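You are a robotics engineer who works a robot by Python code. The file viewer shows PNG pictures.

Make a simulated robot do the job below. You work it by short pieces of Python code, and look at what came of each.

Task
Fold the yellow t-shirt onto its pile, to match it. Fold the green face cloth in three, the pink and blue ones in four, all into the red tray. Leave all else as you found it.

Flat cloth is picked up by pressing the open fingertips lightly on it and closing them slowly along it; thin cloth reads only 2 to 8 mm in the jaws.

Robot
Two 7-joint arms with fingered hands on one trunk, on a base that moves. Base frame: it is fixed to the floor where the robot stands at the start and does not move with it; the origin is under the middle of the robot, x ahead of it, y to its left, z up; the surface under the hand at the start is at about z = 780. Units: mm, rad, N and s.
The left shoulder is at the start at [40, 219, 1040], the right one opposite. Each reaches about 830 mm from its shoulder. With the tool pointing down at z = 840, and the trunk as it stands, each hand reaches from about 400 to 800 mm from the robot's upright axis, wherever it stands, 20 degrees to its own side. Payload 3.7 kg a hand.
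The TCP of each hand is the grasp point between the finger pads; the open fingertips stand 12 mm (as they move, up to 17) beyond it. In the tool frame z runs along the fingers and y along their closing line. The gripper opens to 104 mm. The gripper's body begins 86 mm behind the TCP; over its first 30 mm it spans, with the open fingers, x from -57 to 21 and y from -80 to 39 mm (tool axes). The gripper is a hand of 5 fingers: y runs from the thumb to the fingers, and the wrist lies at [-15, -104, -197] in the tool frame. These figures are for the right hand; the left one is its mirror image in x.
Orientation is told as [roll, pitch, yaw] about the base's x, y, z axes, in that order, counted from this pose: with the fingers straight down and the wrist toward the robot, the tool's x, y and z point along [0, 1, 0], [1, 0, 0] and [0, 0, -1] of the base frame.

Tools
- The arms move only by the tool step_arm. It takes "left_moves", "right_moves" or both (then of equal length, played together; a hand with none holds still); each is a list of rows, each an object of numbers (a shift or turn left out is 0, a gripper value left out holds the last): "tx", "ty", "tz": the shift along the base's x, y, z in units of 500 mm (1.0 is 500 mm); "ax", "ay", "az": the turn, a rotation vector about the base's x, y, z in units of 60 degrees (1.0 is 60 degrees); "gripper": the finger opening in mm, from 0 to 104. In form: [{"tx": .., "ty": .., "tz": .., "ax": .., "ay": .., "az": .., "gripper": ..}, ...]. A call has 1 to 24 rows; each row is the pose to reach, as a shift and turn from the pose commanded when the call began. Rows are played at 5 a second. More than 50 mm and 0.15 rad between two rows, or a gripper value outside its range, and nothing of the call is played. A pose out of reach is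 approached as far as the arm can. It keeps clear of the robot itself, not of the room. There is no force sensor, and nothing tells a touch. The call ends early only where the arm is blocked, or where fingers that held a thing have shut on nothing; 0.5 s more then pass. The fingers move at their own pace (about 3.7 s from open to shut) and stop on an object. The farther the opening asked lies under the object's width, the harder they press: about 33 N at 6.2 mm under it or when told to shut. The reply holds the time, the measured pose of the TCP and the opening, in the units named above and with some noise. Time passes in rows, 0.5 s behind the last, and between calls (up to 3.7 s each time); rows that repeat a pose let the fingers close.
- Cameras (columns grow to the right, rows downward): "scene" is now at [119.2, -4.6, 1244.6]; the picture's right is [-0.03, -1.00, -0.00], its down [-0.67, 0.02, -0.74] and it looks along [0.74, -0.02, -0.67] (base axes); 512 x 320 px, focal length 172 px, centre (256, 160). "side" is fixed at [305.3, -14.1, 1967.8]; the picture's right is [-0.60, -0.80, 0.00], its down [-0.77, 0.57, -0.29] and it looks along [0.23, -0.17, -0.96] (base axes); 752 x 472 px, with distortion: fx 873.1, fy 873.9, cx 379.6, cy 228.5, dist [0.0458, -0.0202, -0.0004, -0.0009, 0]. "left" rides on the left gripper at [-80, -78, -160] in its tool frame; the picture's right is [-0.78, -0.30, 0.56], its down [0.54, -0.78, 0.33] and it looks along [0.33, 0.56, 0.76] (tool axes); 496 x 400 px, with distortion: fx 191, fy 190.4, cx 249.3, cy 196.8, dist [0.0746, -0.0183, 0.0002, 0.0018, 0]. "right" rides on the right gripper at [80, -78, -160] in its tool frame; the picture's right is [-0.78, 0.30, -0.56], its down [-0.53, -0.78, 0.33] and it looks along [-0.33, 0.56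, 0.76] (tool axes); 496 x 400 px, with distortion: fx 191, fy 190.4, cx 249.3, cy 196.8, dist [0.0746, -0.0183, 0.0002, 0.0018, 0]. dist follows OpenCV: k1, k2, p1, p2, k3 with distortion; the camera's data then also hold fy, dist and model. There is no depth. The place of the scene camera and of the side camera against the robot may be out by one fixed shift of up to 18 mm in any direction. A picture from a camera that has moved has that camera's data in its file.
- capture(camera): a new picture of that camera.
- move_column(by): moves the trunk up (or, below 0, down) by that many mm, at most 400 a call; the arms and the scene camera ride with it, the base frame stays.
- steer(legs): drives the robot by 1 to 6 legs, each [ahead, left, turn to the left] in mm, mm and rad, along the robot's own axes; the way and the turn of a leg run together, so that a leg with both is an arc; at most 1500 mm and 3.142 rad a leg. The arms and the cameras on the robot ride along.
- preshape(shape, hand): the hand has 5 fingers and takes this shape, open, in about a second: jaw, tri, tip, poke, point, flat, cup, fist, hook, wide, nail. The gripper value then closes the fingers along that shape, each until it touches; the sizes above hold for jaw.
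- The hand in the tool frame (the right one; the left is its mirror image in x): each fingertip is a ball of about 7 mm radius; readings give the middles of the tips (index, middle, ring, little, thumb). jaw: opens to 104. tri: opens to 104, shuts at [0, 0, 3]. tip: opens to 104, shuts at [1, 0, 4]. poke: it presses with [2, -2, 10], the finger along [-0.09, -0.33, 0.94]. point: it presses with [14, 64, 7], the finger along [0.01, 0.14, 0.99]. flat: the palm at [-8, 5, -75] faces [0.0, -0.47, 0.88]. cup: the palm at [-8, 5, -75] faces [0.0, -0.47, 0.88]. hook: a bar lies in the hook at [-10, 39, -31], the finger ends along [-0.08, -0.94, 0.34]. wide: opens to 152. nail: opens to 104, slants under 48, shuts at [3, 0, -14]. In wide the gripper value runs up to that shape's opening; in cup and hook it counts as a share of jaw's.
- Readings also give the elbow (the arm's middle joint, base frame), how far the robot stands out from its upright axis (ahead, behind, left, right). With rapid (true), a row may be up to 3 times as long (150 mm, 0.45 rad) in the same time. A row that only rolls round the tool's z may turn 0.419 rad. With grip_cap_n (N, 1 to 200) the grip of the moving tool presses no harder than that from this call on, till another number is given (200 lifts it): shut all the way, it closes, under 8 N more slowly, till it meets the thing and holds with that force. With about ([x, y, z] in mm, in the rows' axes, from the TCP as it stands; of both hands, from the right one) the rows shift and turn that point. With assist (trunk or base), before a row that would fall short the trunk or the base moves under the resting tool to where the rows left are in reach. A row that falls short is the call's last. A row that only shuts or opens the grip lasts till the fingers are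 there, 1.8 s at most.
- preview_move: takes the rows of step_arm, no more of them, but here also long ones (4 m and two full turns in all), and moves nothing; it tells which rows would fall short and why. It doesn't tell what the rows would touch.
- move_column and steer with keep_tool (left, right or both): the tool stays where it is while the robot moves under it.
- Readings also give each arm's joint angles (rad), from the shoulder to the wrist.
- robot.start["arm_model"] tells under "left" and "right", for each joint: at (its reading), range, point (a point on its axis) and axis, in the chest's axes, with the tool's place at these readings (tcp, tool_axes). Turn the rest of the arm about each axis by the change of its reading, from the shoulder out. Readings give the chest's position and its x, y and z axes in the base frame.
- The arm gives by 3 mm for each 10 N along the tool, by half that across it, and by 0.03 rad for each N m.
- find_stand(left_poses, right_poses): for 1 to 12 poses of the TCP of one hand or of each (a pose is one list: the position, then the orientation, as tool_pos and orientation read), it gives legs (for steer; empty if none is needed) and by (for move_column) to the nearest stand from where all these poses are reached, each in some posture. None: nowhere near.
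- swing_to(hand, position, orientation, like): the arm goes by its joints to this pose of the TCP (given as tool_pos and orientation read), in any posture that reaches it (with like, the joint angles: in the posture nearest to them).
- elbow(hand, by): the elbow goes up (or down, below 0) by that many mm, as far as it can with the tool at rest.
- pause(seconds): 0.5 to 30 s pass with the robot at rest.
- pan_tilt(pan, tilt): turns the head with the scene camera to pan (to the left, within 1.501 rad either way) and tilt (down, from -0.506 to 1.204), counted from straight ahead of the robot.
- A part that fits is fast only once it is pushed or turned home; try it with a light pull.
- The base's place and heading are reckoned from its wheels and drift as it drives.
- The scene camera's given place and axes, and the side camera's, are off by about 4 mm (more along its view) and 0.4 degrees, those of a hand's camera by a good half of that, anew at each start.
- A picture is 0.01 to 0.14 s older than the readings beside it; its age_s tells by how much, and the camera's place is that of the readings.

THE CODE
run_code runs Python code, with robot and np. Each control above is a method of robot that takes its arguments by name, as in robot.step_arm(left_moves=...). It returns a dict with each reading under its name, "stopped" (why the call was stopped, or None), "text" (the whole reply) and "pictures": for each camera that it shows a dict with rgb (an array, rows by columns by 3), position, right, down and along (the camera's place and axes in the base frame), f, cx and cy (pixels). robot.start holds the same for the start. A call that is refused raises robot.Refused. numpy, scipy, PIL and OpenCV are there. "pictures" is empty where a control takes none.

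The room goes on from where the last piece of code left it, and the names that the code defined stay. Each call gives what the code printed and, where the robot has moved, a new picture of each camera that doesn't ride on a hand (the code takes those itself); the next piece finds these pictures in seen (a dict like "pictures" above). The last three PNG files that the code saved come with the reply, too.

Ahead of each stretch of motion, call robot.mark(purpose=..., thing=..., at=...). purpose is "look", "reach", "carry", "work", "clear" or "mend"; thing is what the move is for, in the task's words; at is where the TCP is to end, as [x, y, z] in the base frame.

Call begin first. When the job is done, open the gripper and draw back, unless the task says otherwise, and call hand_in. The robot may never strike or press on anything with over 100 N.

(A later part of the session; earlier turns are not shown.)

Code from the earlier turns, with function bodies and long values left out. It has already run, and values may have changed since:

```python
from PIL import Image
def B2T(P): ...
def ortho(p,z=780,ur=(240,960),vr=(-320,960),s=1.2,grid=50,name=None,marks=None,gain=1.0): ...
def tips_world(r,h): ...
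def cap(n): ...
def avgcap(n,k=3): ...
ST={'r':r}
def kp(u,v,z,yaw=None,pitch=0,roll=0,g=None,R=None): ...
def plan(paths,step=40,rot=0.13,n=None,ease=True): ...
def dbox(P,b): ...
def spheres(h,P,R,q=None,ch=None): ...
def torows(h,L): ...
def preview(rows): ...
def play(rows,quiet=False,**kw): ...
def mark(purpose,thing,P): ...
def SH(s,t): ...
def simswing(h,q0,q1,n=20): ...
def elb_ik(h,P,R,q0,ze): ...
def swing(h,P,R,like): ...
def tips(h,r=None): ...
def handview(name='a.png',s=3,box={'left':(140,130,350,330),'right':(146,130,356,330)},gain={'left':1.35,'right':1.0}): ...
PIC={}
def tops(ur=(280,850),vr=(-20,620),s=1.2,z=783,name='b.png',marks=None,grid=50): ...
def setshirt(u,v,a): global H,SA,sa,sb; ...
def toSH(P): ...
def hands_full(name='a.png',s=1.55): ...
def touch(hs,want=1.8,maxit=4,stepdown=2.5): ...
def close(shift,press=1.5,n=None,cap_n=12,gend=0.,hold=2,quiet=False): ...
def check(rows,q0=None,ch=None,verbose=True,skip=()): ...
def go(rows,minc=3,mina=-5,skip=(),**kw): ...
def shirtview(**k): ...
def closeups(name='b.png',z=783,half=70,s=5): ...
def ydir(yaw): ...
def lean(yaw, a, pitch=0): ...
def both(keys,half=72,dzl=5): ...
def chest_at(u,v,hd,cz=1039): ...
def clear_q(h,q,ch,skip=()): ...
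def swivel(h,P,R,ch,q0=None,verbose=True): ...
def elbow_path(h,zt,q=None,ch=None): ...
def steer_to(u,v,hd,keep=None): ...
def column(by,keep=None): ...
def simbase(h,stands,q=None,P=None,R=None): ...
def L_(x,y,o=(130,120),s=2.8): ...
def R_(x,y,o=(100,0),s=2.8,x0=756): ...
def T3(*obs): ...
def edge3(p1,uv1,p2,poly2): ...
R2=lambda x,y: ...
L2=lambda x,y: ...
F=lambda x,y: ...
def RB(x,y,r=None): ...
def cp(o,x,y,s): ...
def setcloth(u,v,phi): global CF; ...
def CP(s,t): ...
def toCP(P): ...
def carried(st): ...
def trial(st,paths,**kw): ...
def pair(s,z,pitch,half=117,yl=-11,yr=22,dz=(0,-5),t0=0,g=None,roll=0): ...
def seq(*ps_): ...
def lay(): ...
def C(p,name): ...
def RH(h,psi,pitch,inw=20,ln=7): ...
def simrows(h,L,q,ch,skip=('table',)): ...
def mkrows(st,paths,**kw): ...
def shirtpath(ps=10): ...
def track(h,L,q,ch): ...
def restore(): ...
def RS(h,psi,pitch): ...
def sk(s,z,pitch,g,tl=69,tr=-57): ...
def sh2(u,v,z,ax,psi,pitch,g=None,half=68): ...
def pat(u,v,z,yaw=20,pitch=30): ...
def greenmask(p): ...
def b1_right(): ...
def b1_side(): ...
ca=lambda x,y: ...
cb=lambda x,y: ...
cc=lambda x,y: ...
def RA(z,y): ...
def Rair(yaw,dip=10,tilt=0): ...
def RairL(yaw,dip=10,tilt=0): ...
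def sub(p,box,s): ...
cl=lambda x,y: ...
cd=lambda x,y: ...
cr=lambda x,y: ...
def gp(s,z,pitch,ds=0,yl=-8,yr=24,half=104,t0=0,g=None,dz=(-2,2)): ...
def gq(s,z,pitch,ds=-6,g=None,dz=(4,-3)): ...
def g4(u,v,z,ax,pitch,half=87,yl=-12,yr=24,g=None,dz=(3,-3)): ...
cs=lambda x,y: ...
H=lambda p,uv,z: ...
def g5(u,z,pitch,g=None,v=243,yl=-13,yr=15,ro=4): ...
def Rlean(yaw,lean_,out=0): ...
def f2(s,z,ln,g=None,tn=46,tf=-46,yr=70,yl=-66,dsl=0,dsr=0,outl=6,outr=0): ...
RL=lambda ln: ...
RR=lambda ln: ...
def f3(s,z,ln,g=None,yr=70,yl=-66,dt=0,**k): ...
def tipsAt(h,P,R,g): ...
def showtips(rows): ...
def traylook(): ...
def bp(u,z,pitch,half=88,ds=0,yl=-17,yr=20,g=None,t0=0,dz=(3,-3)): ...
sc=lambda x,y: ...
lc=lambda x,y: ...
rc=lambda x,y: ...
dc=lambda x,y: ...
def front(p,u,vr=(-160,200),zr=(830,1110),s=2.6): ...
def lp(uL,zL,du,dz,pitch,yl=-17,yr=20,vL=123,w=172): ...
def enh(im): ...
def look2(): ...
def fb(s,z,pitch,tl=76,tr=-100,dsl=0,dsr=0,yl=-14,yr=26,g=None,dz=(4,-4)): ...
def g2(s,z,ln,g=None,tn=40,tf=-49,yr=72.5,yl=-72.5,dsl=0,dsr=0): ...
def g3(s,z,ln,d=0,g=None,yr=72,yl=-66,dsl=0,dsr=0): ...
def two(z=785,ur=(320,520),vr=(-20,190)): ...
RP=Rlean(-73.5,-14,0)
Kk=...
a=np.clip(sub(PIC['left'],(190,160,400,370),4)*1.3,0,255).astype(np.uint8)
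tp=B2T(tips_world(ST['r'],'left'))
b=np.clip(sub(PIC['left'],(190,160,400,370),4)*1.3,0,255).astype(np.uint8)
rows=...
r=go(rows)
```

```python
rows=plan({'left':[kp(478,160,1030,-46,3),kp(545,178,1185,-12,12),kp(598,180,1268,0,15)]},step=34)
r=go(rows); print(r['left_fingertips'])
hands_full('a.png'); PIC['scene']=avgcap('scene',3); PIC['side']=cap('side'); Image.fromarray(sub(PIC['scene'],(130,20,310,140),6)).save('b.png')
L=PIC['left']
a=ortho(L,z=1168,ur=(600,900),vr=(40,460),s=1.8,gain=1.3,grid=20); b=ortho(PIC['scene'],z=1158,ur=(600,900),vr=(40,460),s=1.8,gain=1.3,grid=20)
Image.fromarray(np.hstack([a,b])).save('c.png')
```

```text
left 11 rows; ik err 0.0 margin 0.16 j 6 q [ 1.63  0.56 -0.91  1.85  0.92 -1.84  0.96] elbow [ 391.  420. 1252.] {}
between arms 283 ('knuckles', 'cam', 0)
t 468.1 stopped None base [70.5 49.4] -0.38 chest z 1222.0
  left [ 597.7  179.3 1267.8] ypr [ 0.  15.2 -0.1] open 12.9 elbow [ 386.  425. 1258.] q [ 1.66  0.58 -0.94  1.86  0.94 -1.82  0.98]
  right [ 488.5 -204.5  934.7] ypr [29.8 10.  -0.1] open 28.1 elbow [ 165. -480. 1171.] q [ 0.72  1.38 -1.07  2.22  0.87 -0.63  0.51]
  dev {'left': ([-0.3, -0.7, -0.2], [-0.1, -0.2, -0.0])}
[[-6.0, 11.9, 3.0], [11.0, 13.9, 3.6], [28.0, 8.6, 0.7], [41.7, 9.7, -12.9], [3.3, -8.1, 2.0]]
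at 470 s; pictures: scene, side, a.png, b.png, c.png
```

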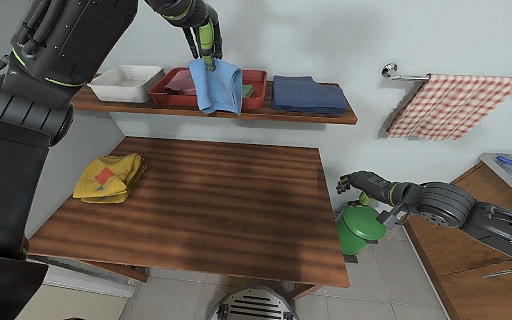

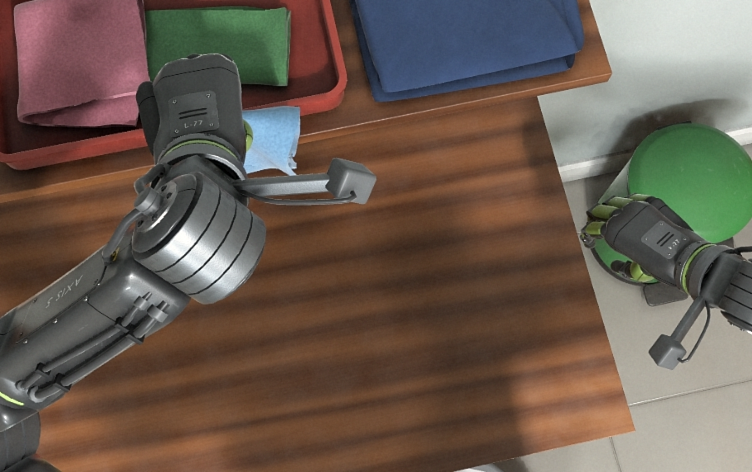

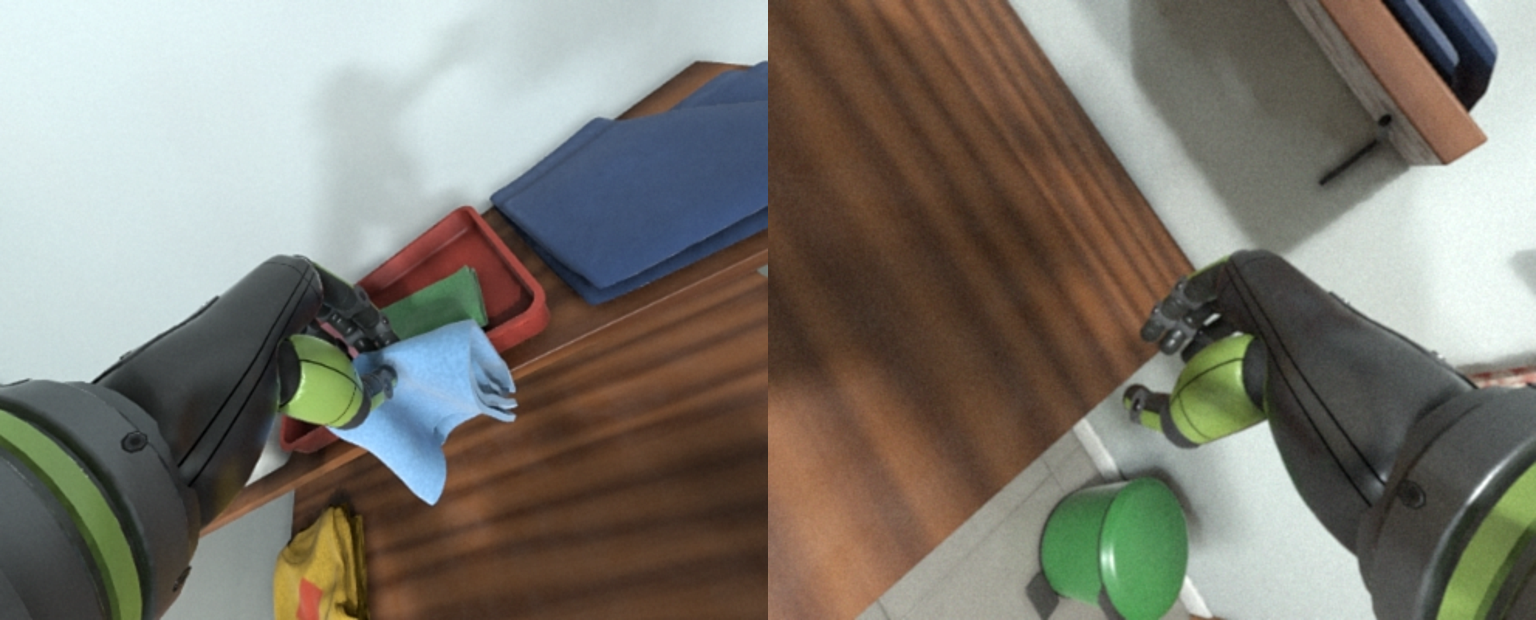

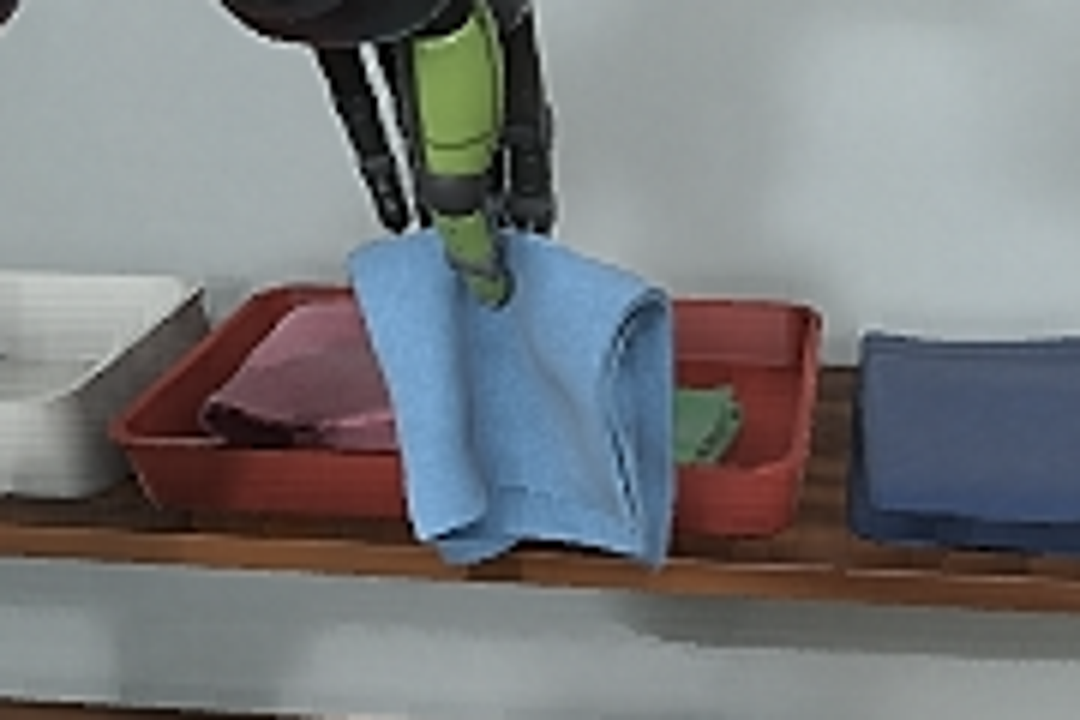

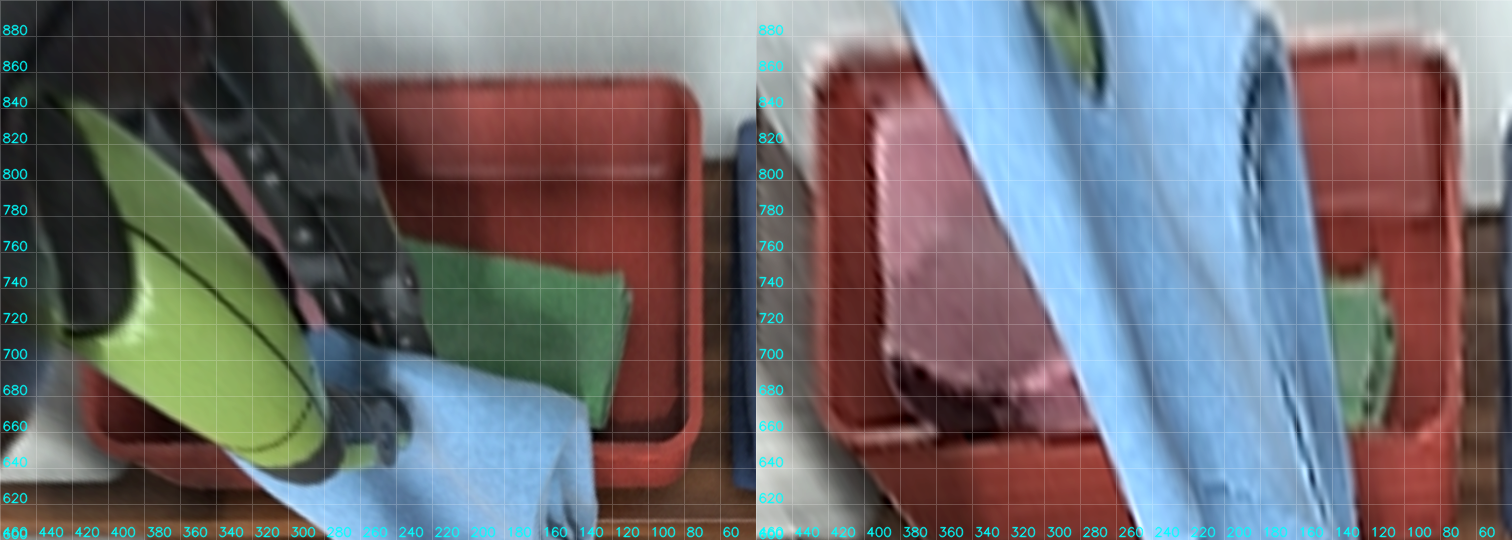

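```python
rows=plan({'left':[kp(620,179,1254,0,14),kp(657,179,1242,0,12),kp(712,179,1227,0,10),kp(762,179,1199,0,7)]},step=[16,18,20,18])
r=go(rows,skip=('tray',))
def traylook():
    for n in ('scene','left','side'): PIC[n]=avgcap(n,3)
    a=sub(PIC['scene'],(135,40,295,130),6); b=sub(PIC['side'],(0,0,384,180),3)[:540,:]
    b=np.array(Image.fromarray(b).resize((960,450))); Image.fromarray(np.vstack([a,b])).save('b.png')
    Image.fromarray(np.clip(sub(PIC['left'],(160,120,496,400),3)*1.15,0,255).astype(np.uint8)).save('a.png')
    ortho(PIC['left'],z=1155,ur=(640,880),vr=(60,420),s=3.3,gain=1.2,grid=20,name='c.png',marks=B2T(tips_world(ST['r'],'left')))
traylook()
```

```text
left 10 rows; ik err 0.0 margin 0.22 j 6 q [ 1.63  0.31 -1.06  1.04  0.87 -1.43  0.61] elbow [ 421.  346. 1250.] {}
between arms 388 ('cam', 'cam', 0)
t 472.8 stopped None base [70.6 49.5] -0.38 chest z 1223.0
  left [ 762.2  178.5 1198.9] ypr [0.  7.1 0. ] open 12.9 elbow [ 418.  347. 1250.] q [ 1.62  0.32 -1.05  1.05  0.86 -1.44  0.61]
  right [ 488.6 -204.7  934.7] ypr [29.8 10.  -0.1] open 28.1 elbow [ 164. -481. 1172.] q [ 0.71  1.38 -1.07  2.22  0.86 -0.62  0.52]
  dev {'left': ([0.2, -0.5, -0.1], [0.0, -0.1, 0.0])}
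at 473 s; pictures: scene, side, b.png, a.png, c.png
```

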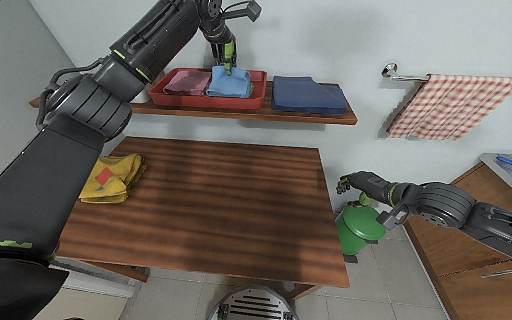

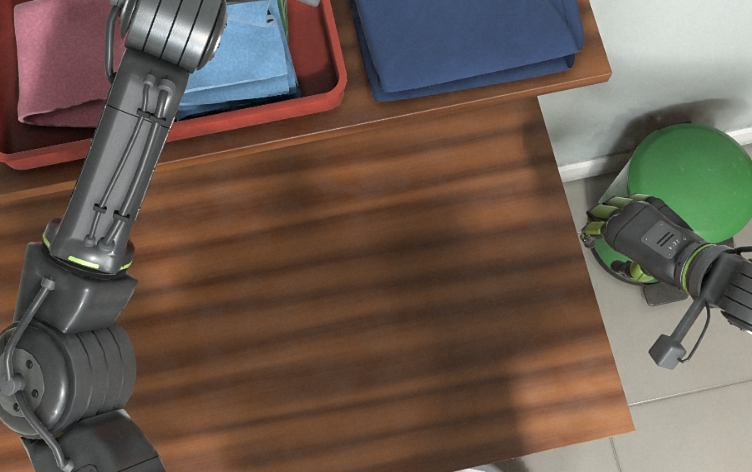

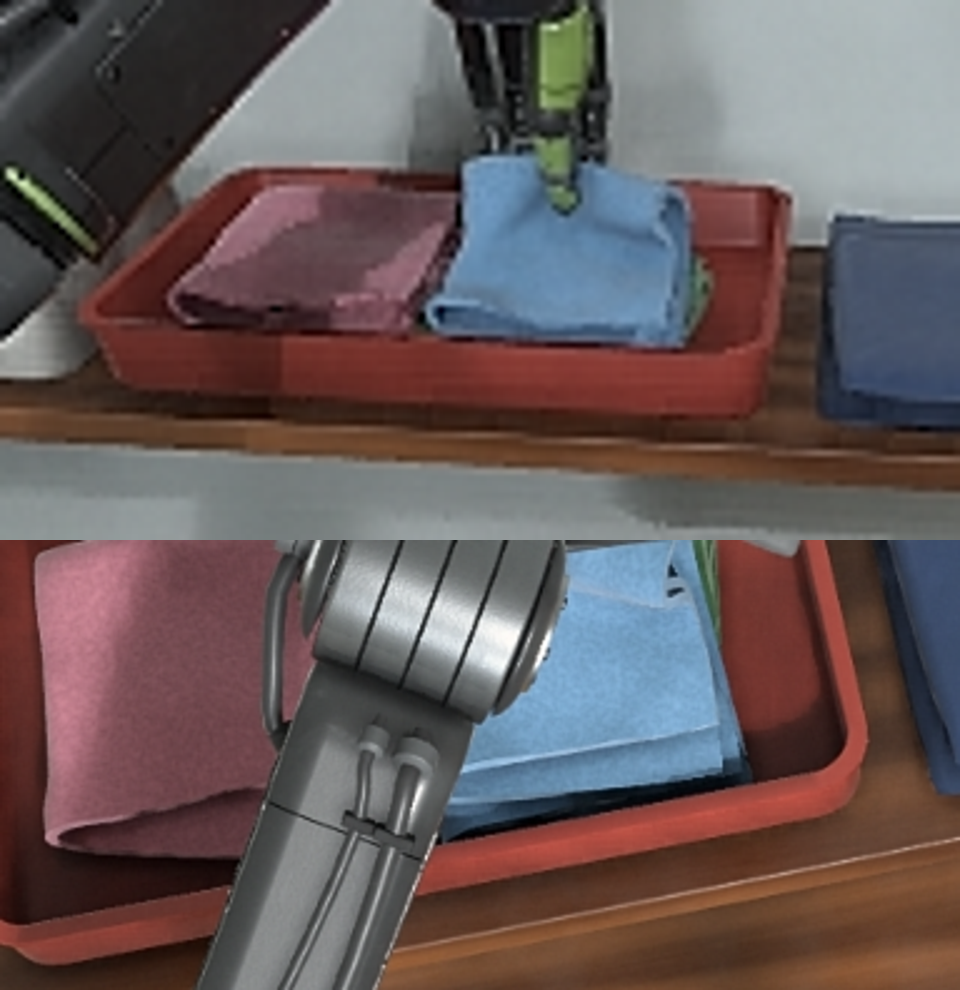

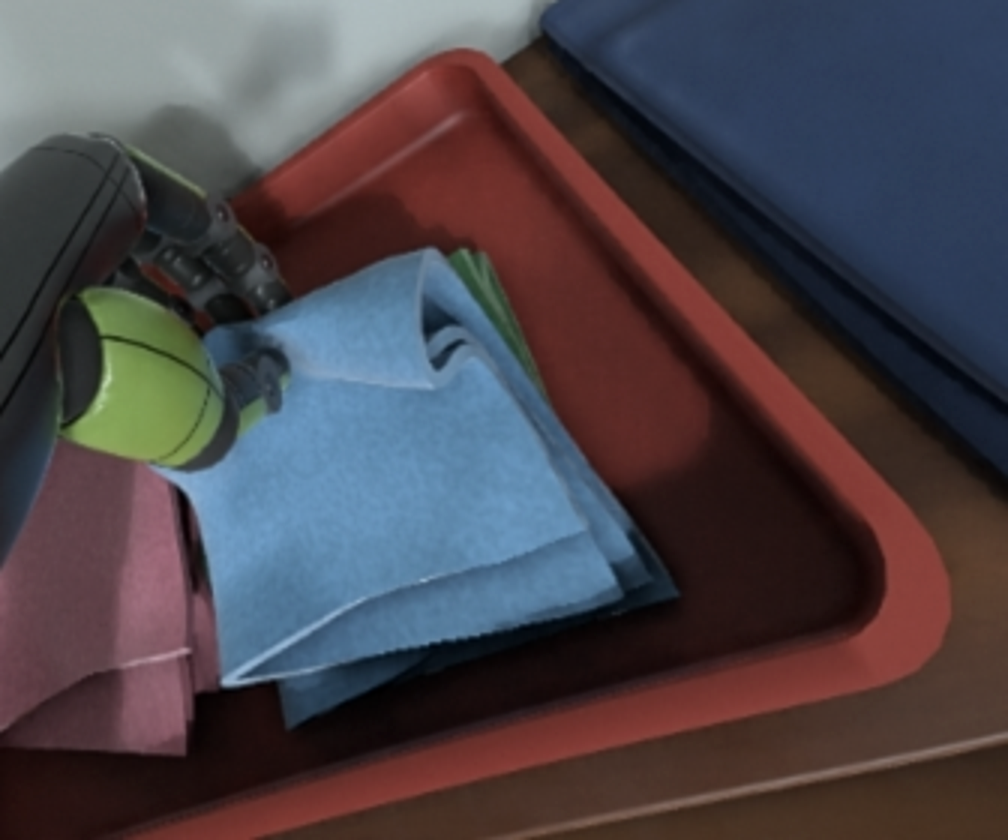

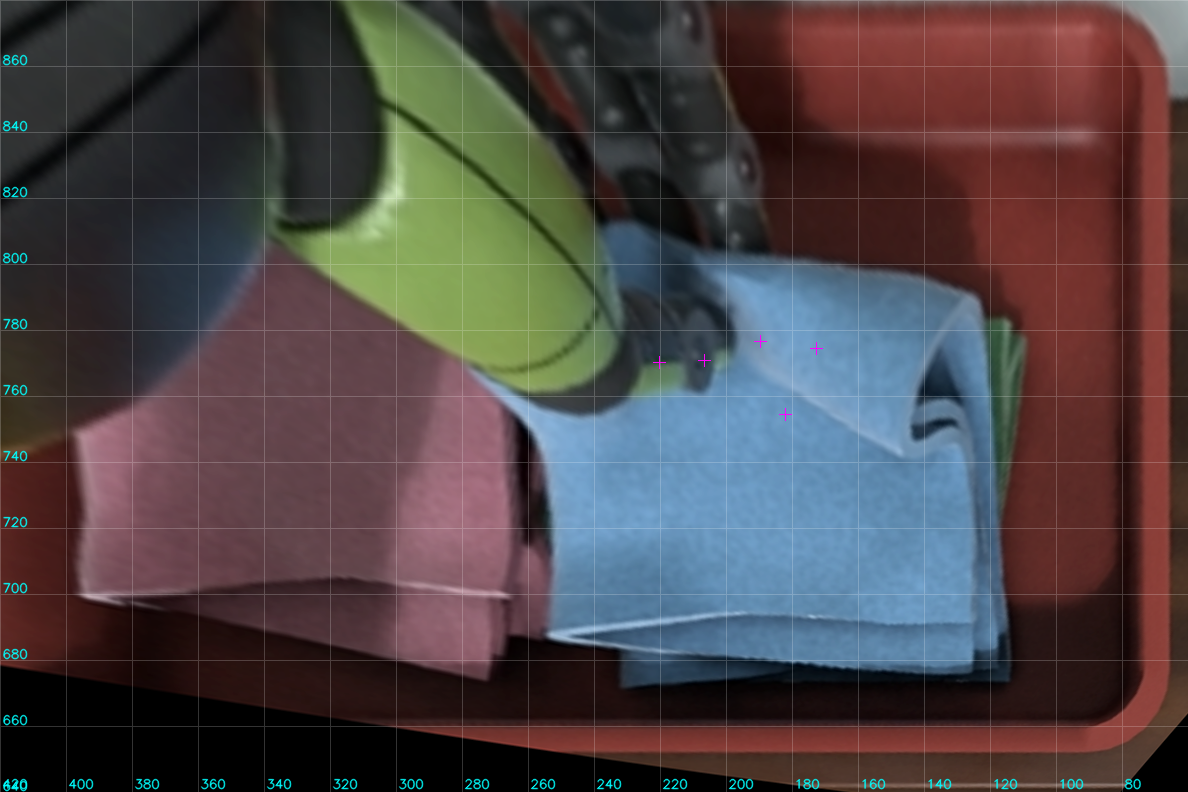

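```python
rows=plan({'left':[kp(786,178,1182,3,5),kp(803,177,1170,6,4)]},step=[12,9])
r=go(rows,skip=('tray',))
traylook()
```

```text
left 5 rows; ik err 0.0 margin 0.53 j 2 q [ 1.66  0.13 -1.08  0.63  0.83 -1.32  0.55] elbow [ 429.  288. 1262.] {'backwall': (37, 'knuckles', 4)}
between arms 416 ('upper', 'cam', 4)
t 474.8 stopped None base [70.5 49.4] -0.38 chest z 1223.0
  left [ 802.9  176.4 1170.5] ypr [ 6.   4.4 -0. ] open 12.9 elbow [ 427.  292. 1260.] q [ 1.66  0.14 -1.07  0.66  0.82 -1.33  0.56]
  right [ 488.8 -205.   934.5] ypr [29.8 10.  -0.1] open 28.1 elbow [ 164. -481. 1172.] q [ 0.71  1.38 -1.07  2.22  0.86 -0.62  0.52]
  dev {'left': ([-0.1, -0.6, 0.5], [0.0, -0.4, 0.0])}
at 475 s; pictures: scene, side, b.png, a.png, c.png
```

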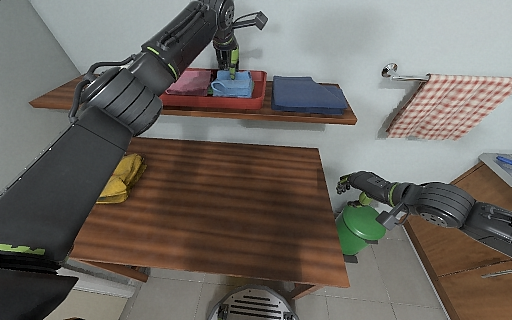

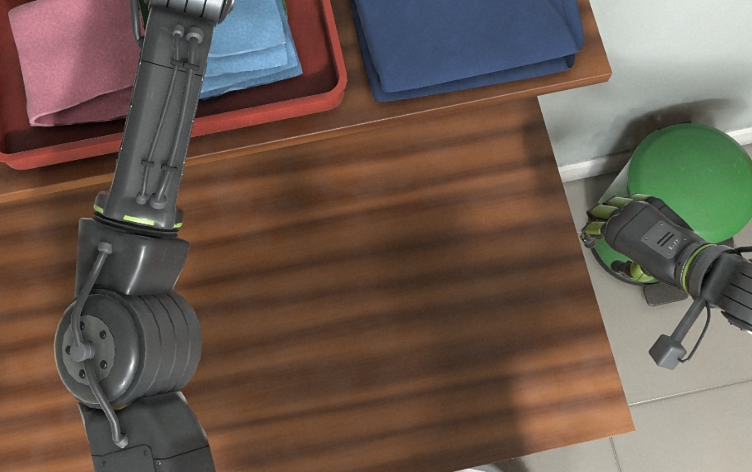

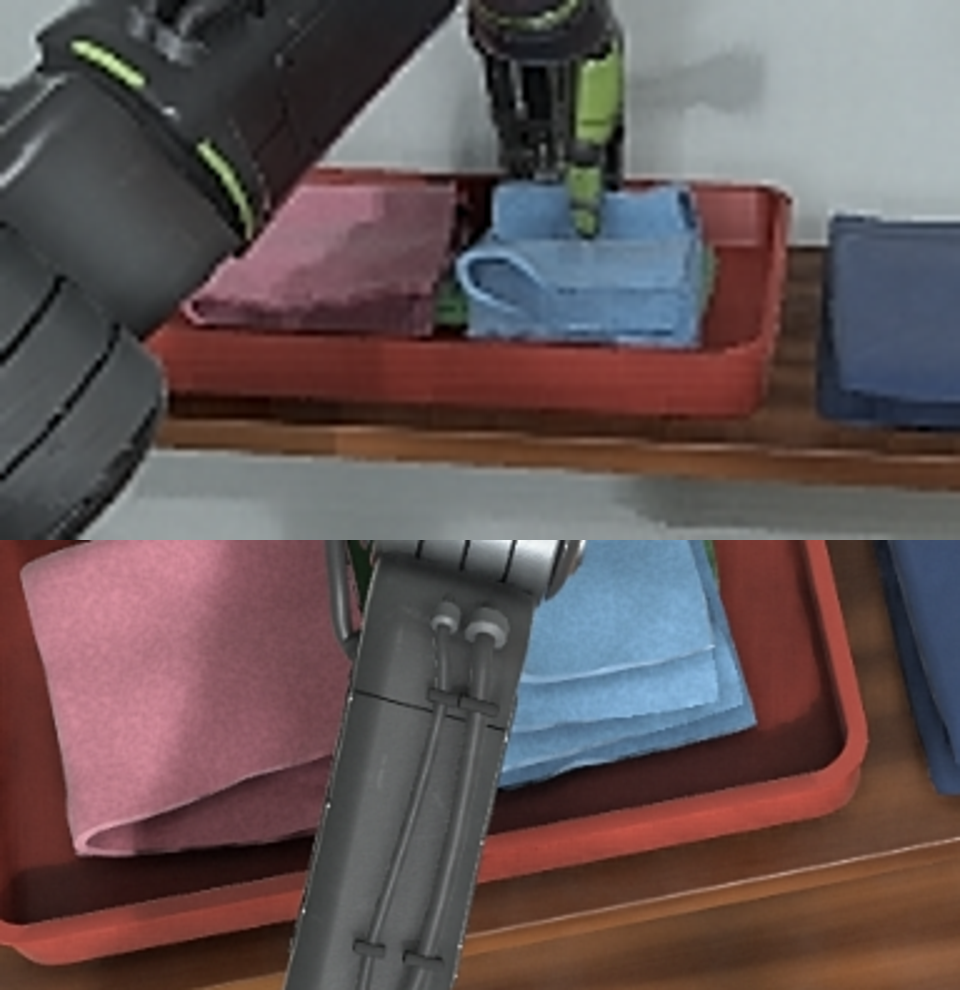

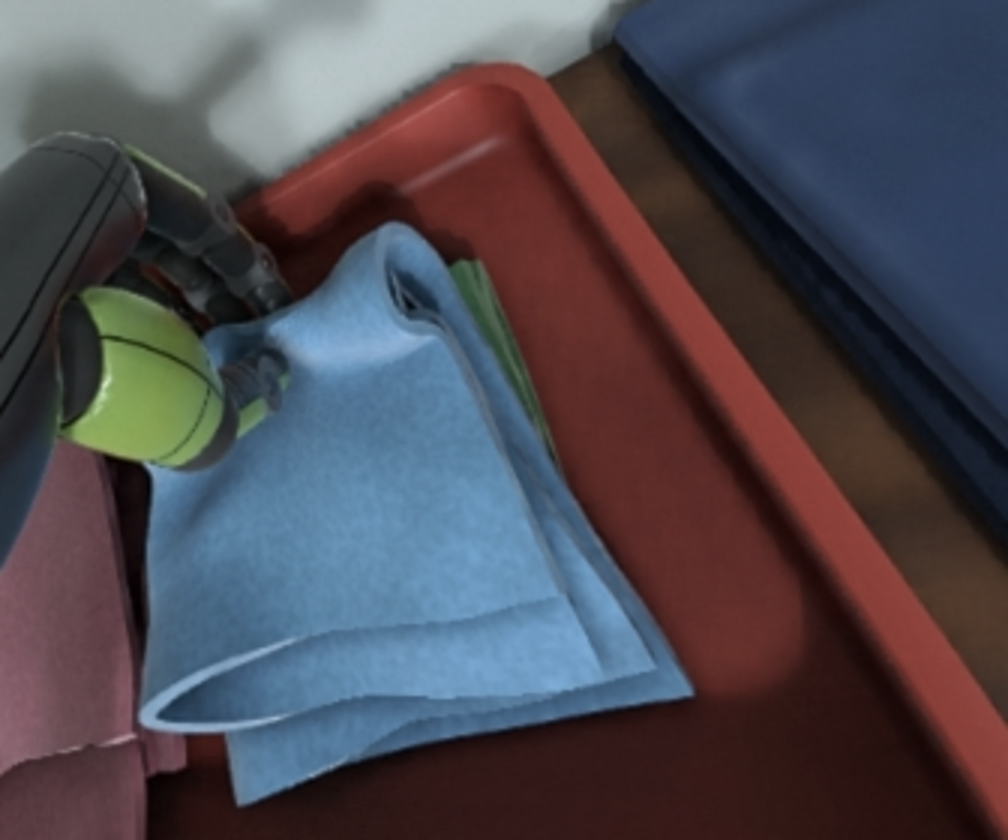

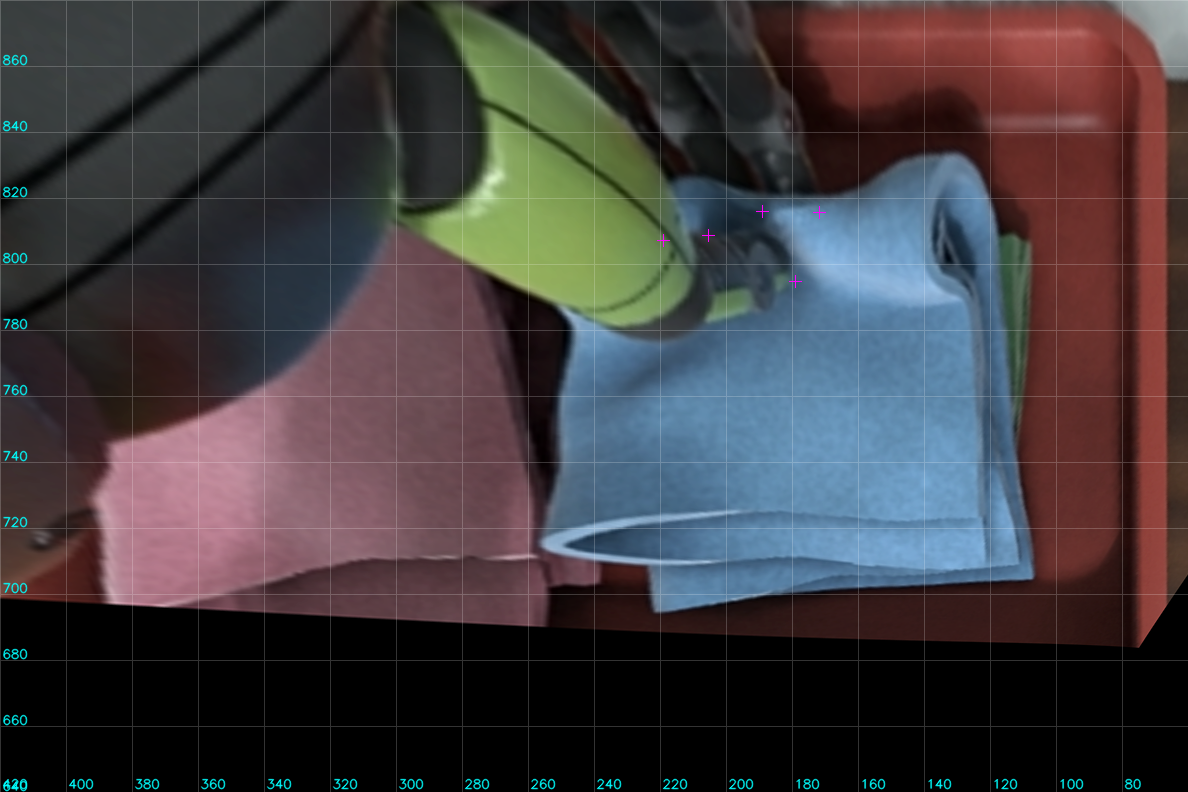

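```python
rows=plan({'left':[kp(806,177,1169,6,5,g=16),kp(813,178,1170,6,6,g=32),kp(812,178,1190,5,8,g=34),kp(782,182,1238,2,14,g=34)]},step=[10,10,12,25])
mark('clear','blue face cloth',(782,182,1238))
r=go(rows,skip=('tray',))
traylook()
```

```text
left 10 rows; ik err 0.1 margin 0.52 j 2 q [ 1.67  0.29 -1.05  1.01  0.79 -1.37  0.63] elbow [ 421.  340. 1265.] {'backwall': (29, 'knuckles', 5)}
between arms 413 ('elbow', 'cam', 4)
t 477.8 stopped None base [70.5 49.4] -0.38 chest z 1221.8
  left [ 781.2  182.4 1238. ] ypr [ 2. 14.  0.] open 34.2 elbow [ 418.  344. 1267.] q [ 1.68  0.31 -1.08  1.02  0.82 -1.36  0.64]
  right [ 488.7 -204.7  934.8] ypr [29.8 10.  -0.1] open 28.1 elbow [ 164. -481. 1172.] q [ 0.72  1.38 -1.07  2.22  0.87 -0.62  0.52]
  dev {'left': ([-0.8, 0.4, 0.0], [-0.0, 0.0, 0.0])}
at 478 s; pictures: scene, side, b.png, a.png, c.png
```

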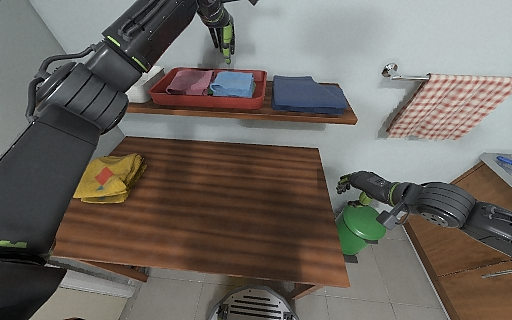

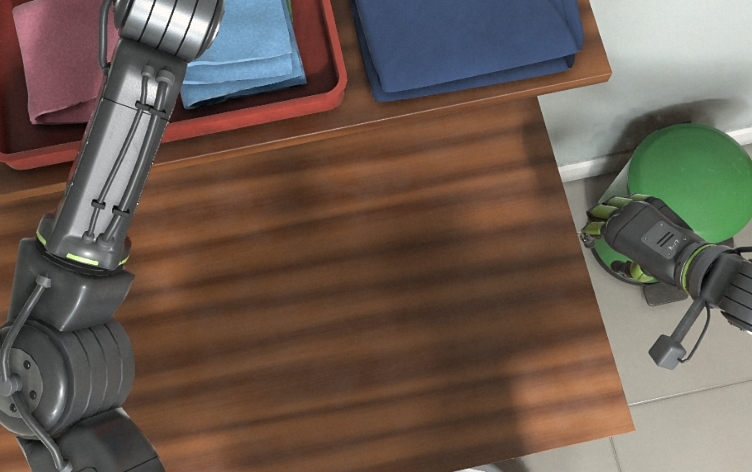

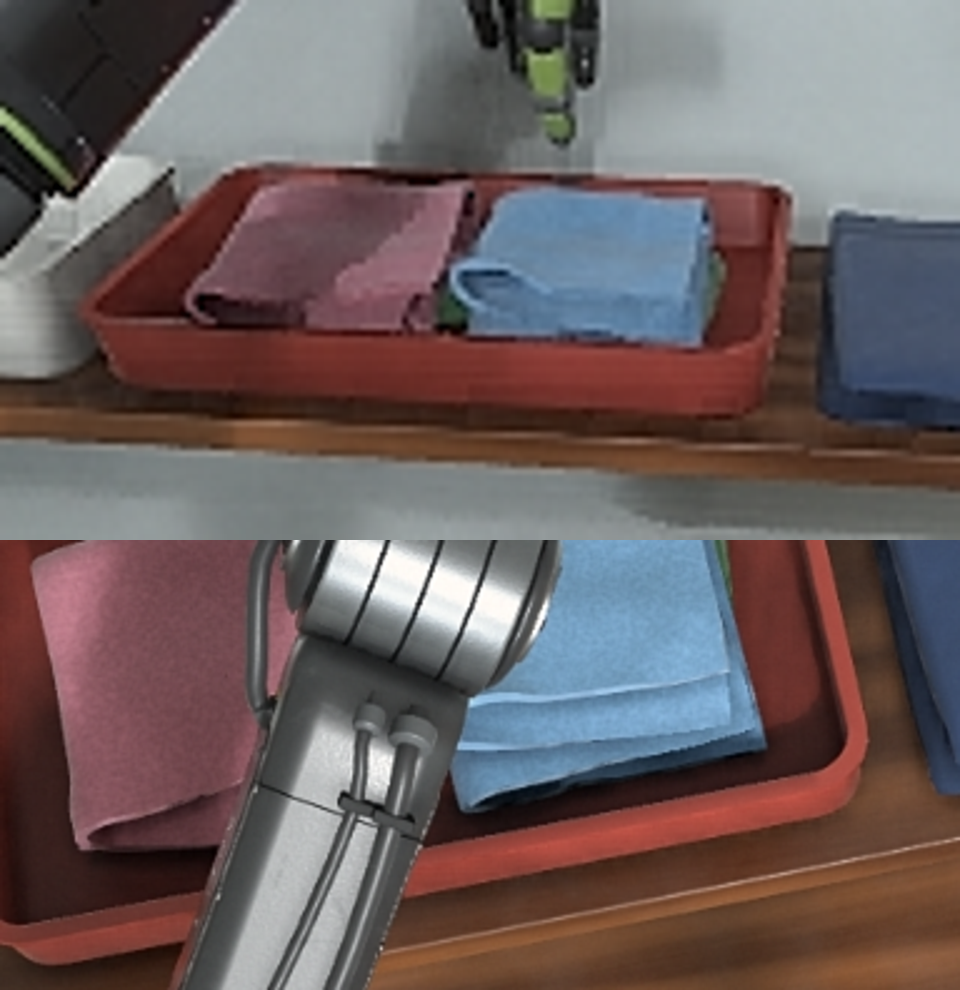

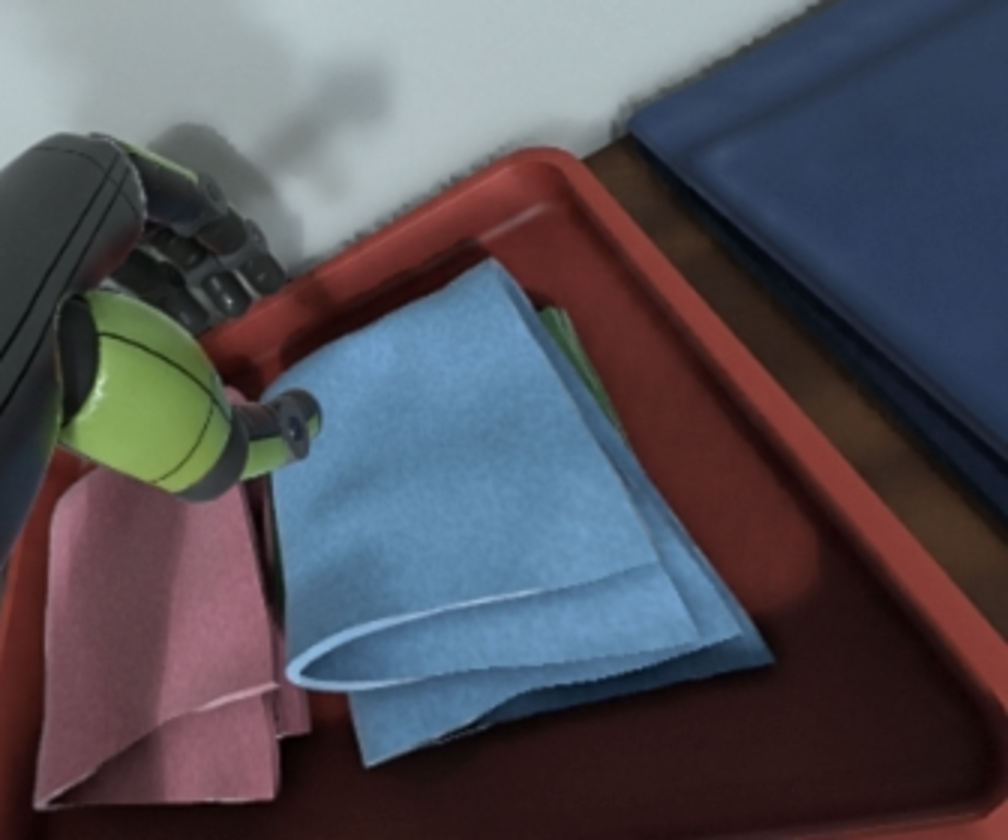

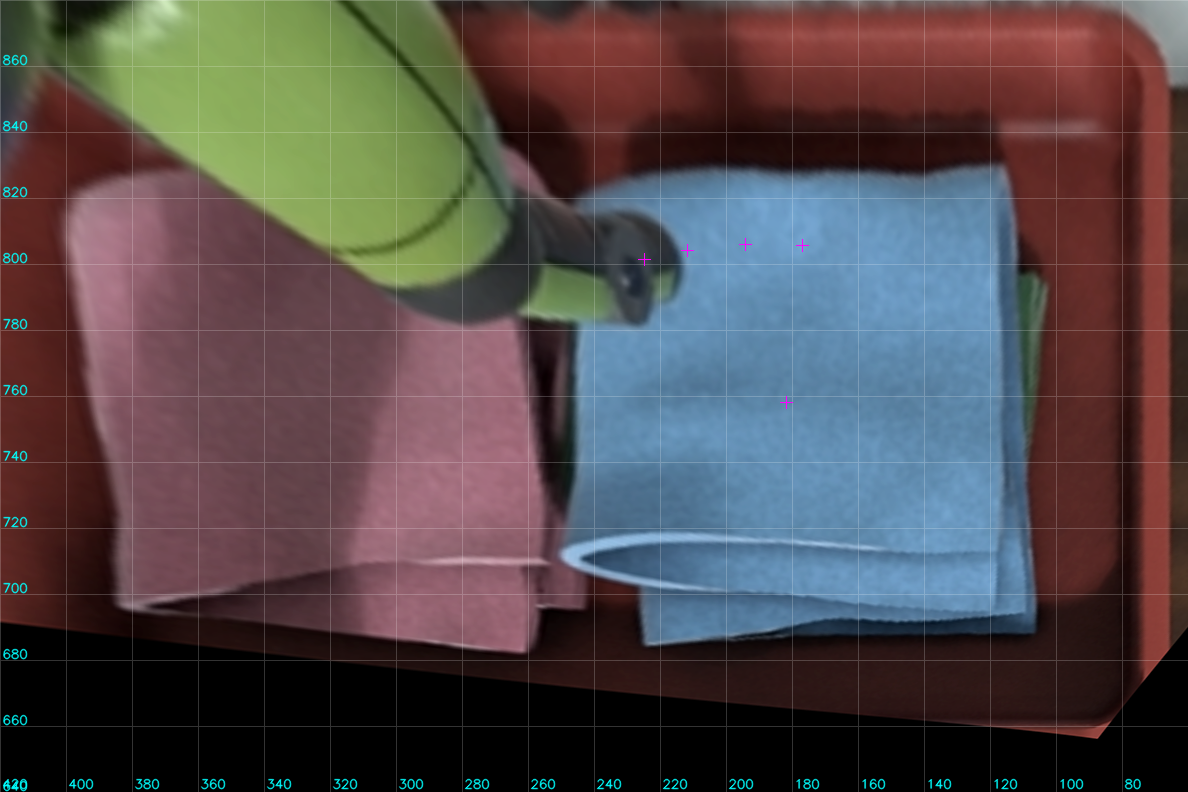

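```python
for n in ('scene','left','side'): PIC[n]=avgcap(n,8)
S=PIC['scene']; L=PIC['left']; D=PIC['side']
Image.fromarray(sub(S,(160,60,265,105),14)).save('b.png')
Image.fromarray(np.clip(sub(L,(165,195,430,395),5)*1.15,0,255).astype(np.uint8)).save('a.png')
Image.fromarray(sub(D,(160,0,330,125),7)).save('c.png')
```

```text
at 478 s; pictures: b.png, a.png, c.png
```

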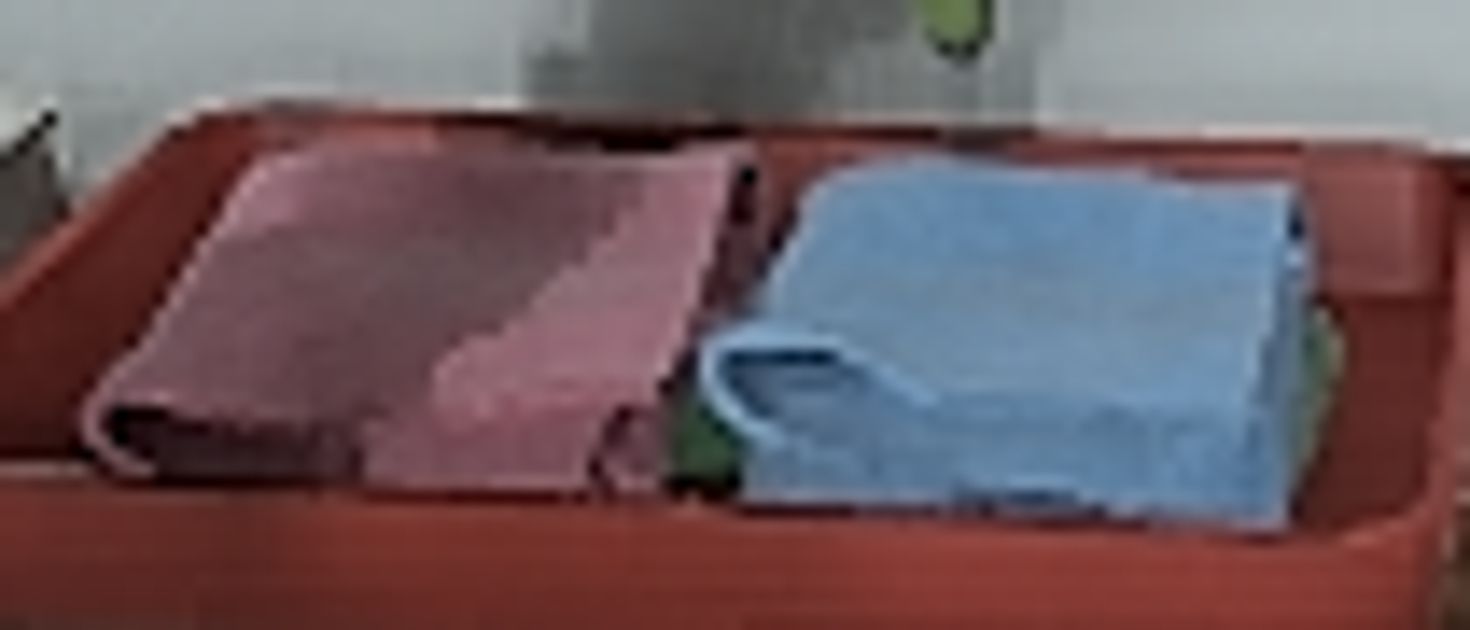

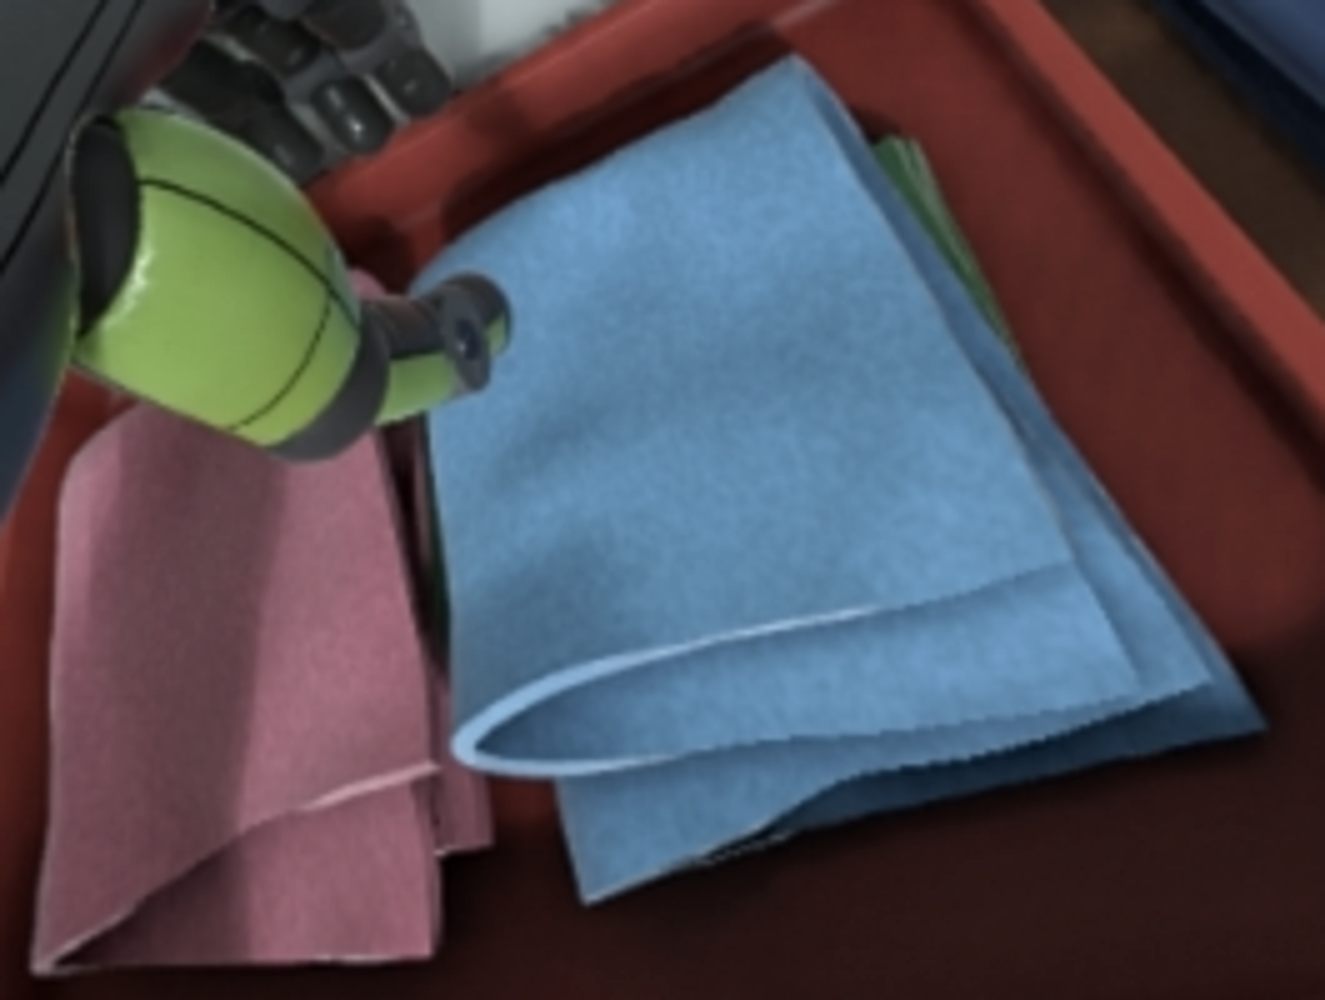

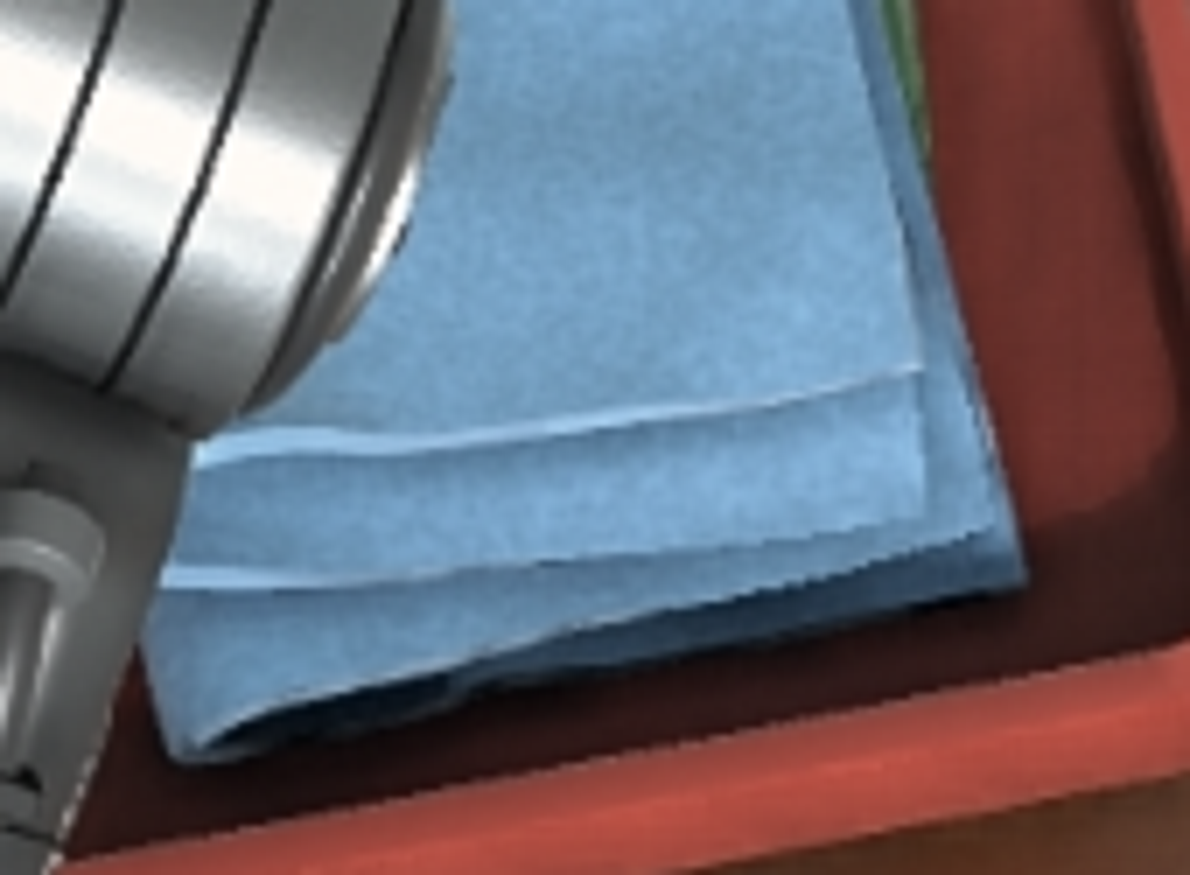

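```python
sc=lambda x,y:(S,cp((160,60),x,y,14)); lc=lambda x,y:(L,cp((165,195),x,y,5)); dc=lambda x,y:(D,cp((160,0),x,y,7))
print('blue loop tip',T3(sc(705,365),lc(452,748)))
print('blue top-right corner',T3(lc(1070,562),dc(920,367)), T3(sc(1240,410),lc(1070,562)))
print('blue 3rd corner',T3(lc(1140,688),dc(925,517)))
print('blue 2nd corner',T3(lc(1212,683),dc(997,525)))
print('blue bottom corner',T3(lc(1267,728),dc(1028,580)))
print('blue lower-left',T3(lc(587,905),dc(177,762)))
print('blue far right',T3(sc(1297,188),lc(795,55)))
print('pink left tip',T3(sc(85,425),lc(32,972)))
print('pink top right',T3(sc(668,378),lc(437,767)))
print('pink far right',T3(sc(750,148),lc(360,268)))
```

```text
blue loop tip (array([ 709.8,  241.2, 1165.1]), [1.3, 1.3])
blue top-right corner (array([ 708.5,  115.6, 1174.7]), [1.3, 1.3]) (array([ 711.8,  119.1, 1159. ]), [0.8, 0.8])
blue 3rd corner (array([ 695.1,  118.4, 1155.4]), [0.5, 0.5])
blue 2nd corner (array([ 694.4,  108.9, 1150.1]), [0.9, 0.9])
blue bottom corner (array([ 689. ,  106. , 1141.9]), [0.8, 0.8])
blue lower-left (array([ 684.8,  230.2, 1144.2]), [0.1, 0.1])
blue far right (array([ 821. ,  116.7, 1166. ]), [1.7, 1.7])
pink left tip (array([ 696.1,  384.2, 1151.8]), [2.1, 2.1])
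pink top right (array([ 708.2,  248.9, 1162. ]), [0.4, 0.4])
pink far right (array([ 826.4,  257.5, 1166.6]), [2.7, 2.7])
at 478 s; pictures: none, as the robot has not moved
```

```python
rows=plan({'left':[kp(620,235,1235,-3,18,g=48),kp(535,320,1110,-8,14,g=60),kp(500,380,985,-10,10,g=60)]},step=42)
mark('clear','blue face cloth',(500,380,985))
r=go(rows,skip=('tray',))
for n in ('scene','left','side'): PIC[n]=avgcap(n,6)
S=PIC['scene']; L=PIC['left']; D=PIC['side']
a=sub(S,(135,55,285,120),8); b=np.array(Image.fromarray(sub(D,(0,0,360,180),4)).resize((1200,600)))
Image.fromarray(np.vstack([a,b])).save('b.png')
hands_full('a.png')
ortho(S,z=815,ur=(380,800),vr=(480,860),s=2.4,gain=1.3,name='c.png')
```

```text
left 12 rows; ik err 0.2 margin 0.22 j 4 q [ 0.84  1.58 -1.08  2.24  0.85 -0.71  0.82] elbow [ 133.  584. 1220.] {}
between arms 409 ('cam', 'cam', 3)
t 481.2 stopped None base [70.5 49.4] -0.38 chest z 1222.6
  left [499.7 380.4 984.6] ypr [-10.   10.   -0.1] open 58.5 elbow [ 131.  584. 1221.] q [ 0.8   1.58 -1.04  2.24  0.85 -0.71  0.82]
  right [ 488.7 -203.5  934.7] ypr [29.8  9.9 -0.2] open 28.1 elbow [ 165. -480. 1171.] q [ 0.72  1.38 -1.07  2.21  0.87 -0.62  0.51]
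  dev {'left': ([-0.3, 0.4, -0.4], [-0.1, -0.0, -0.0])}
at 481 s; pictures: scene, side, b.png, a.png, c.png
```

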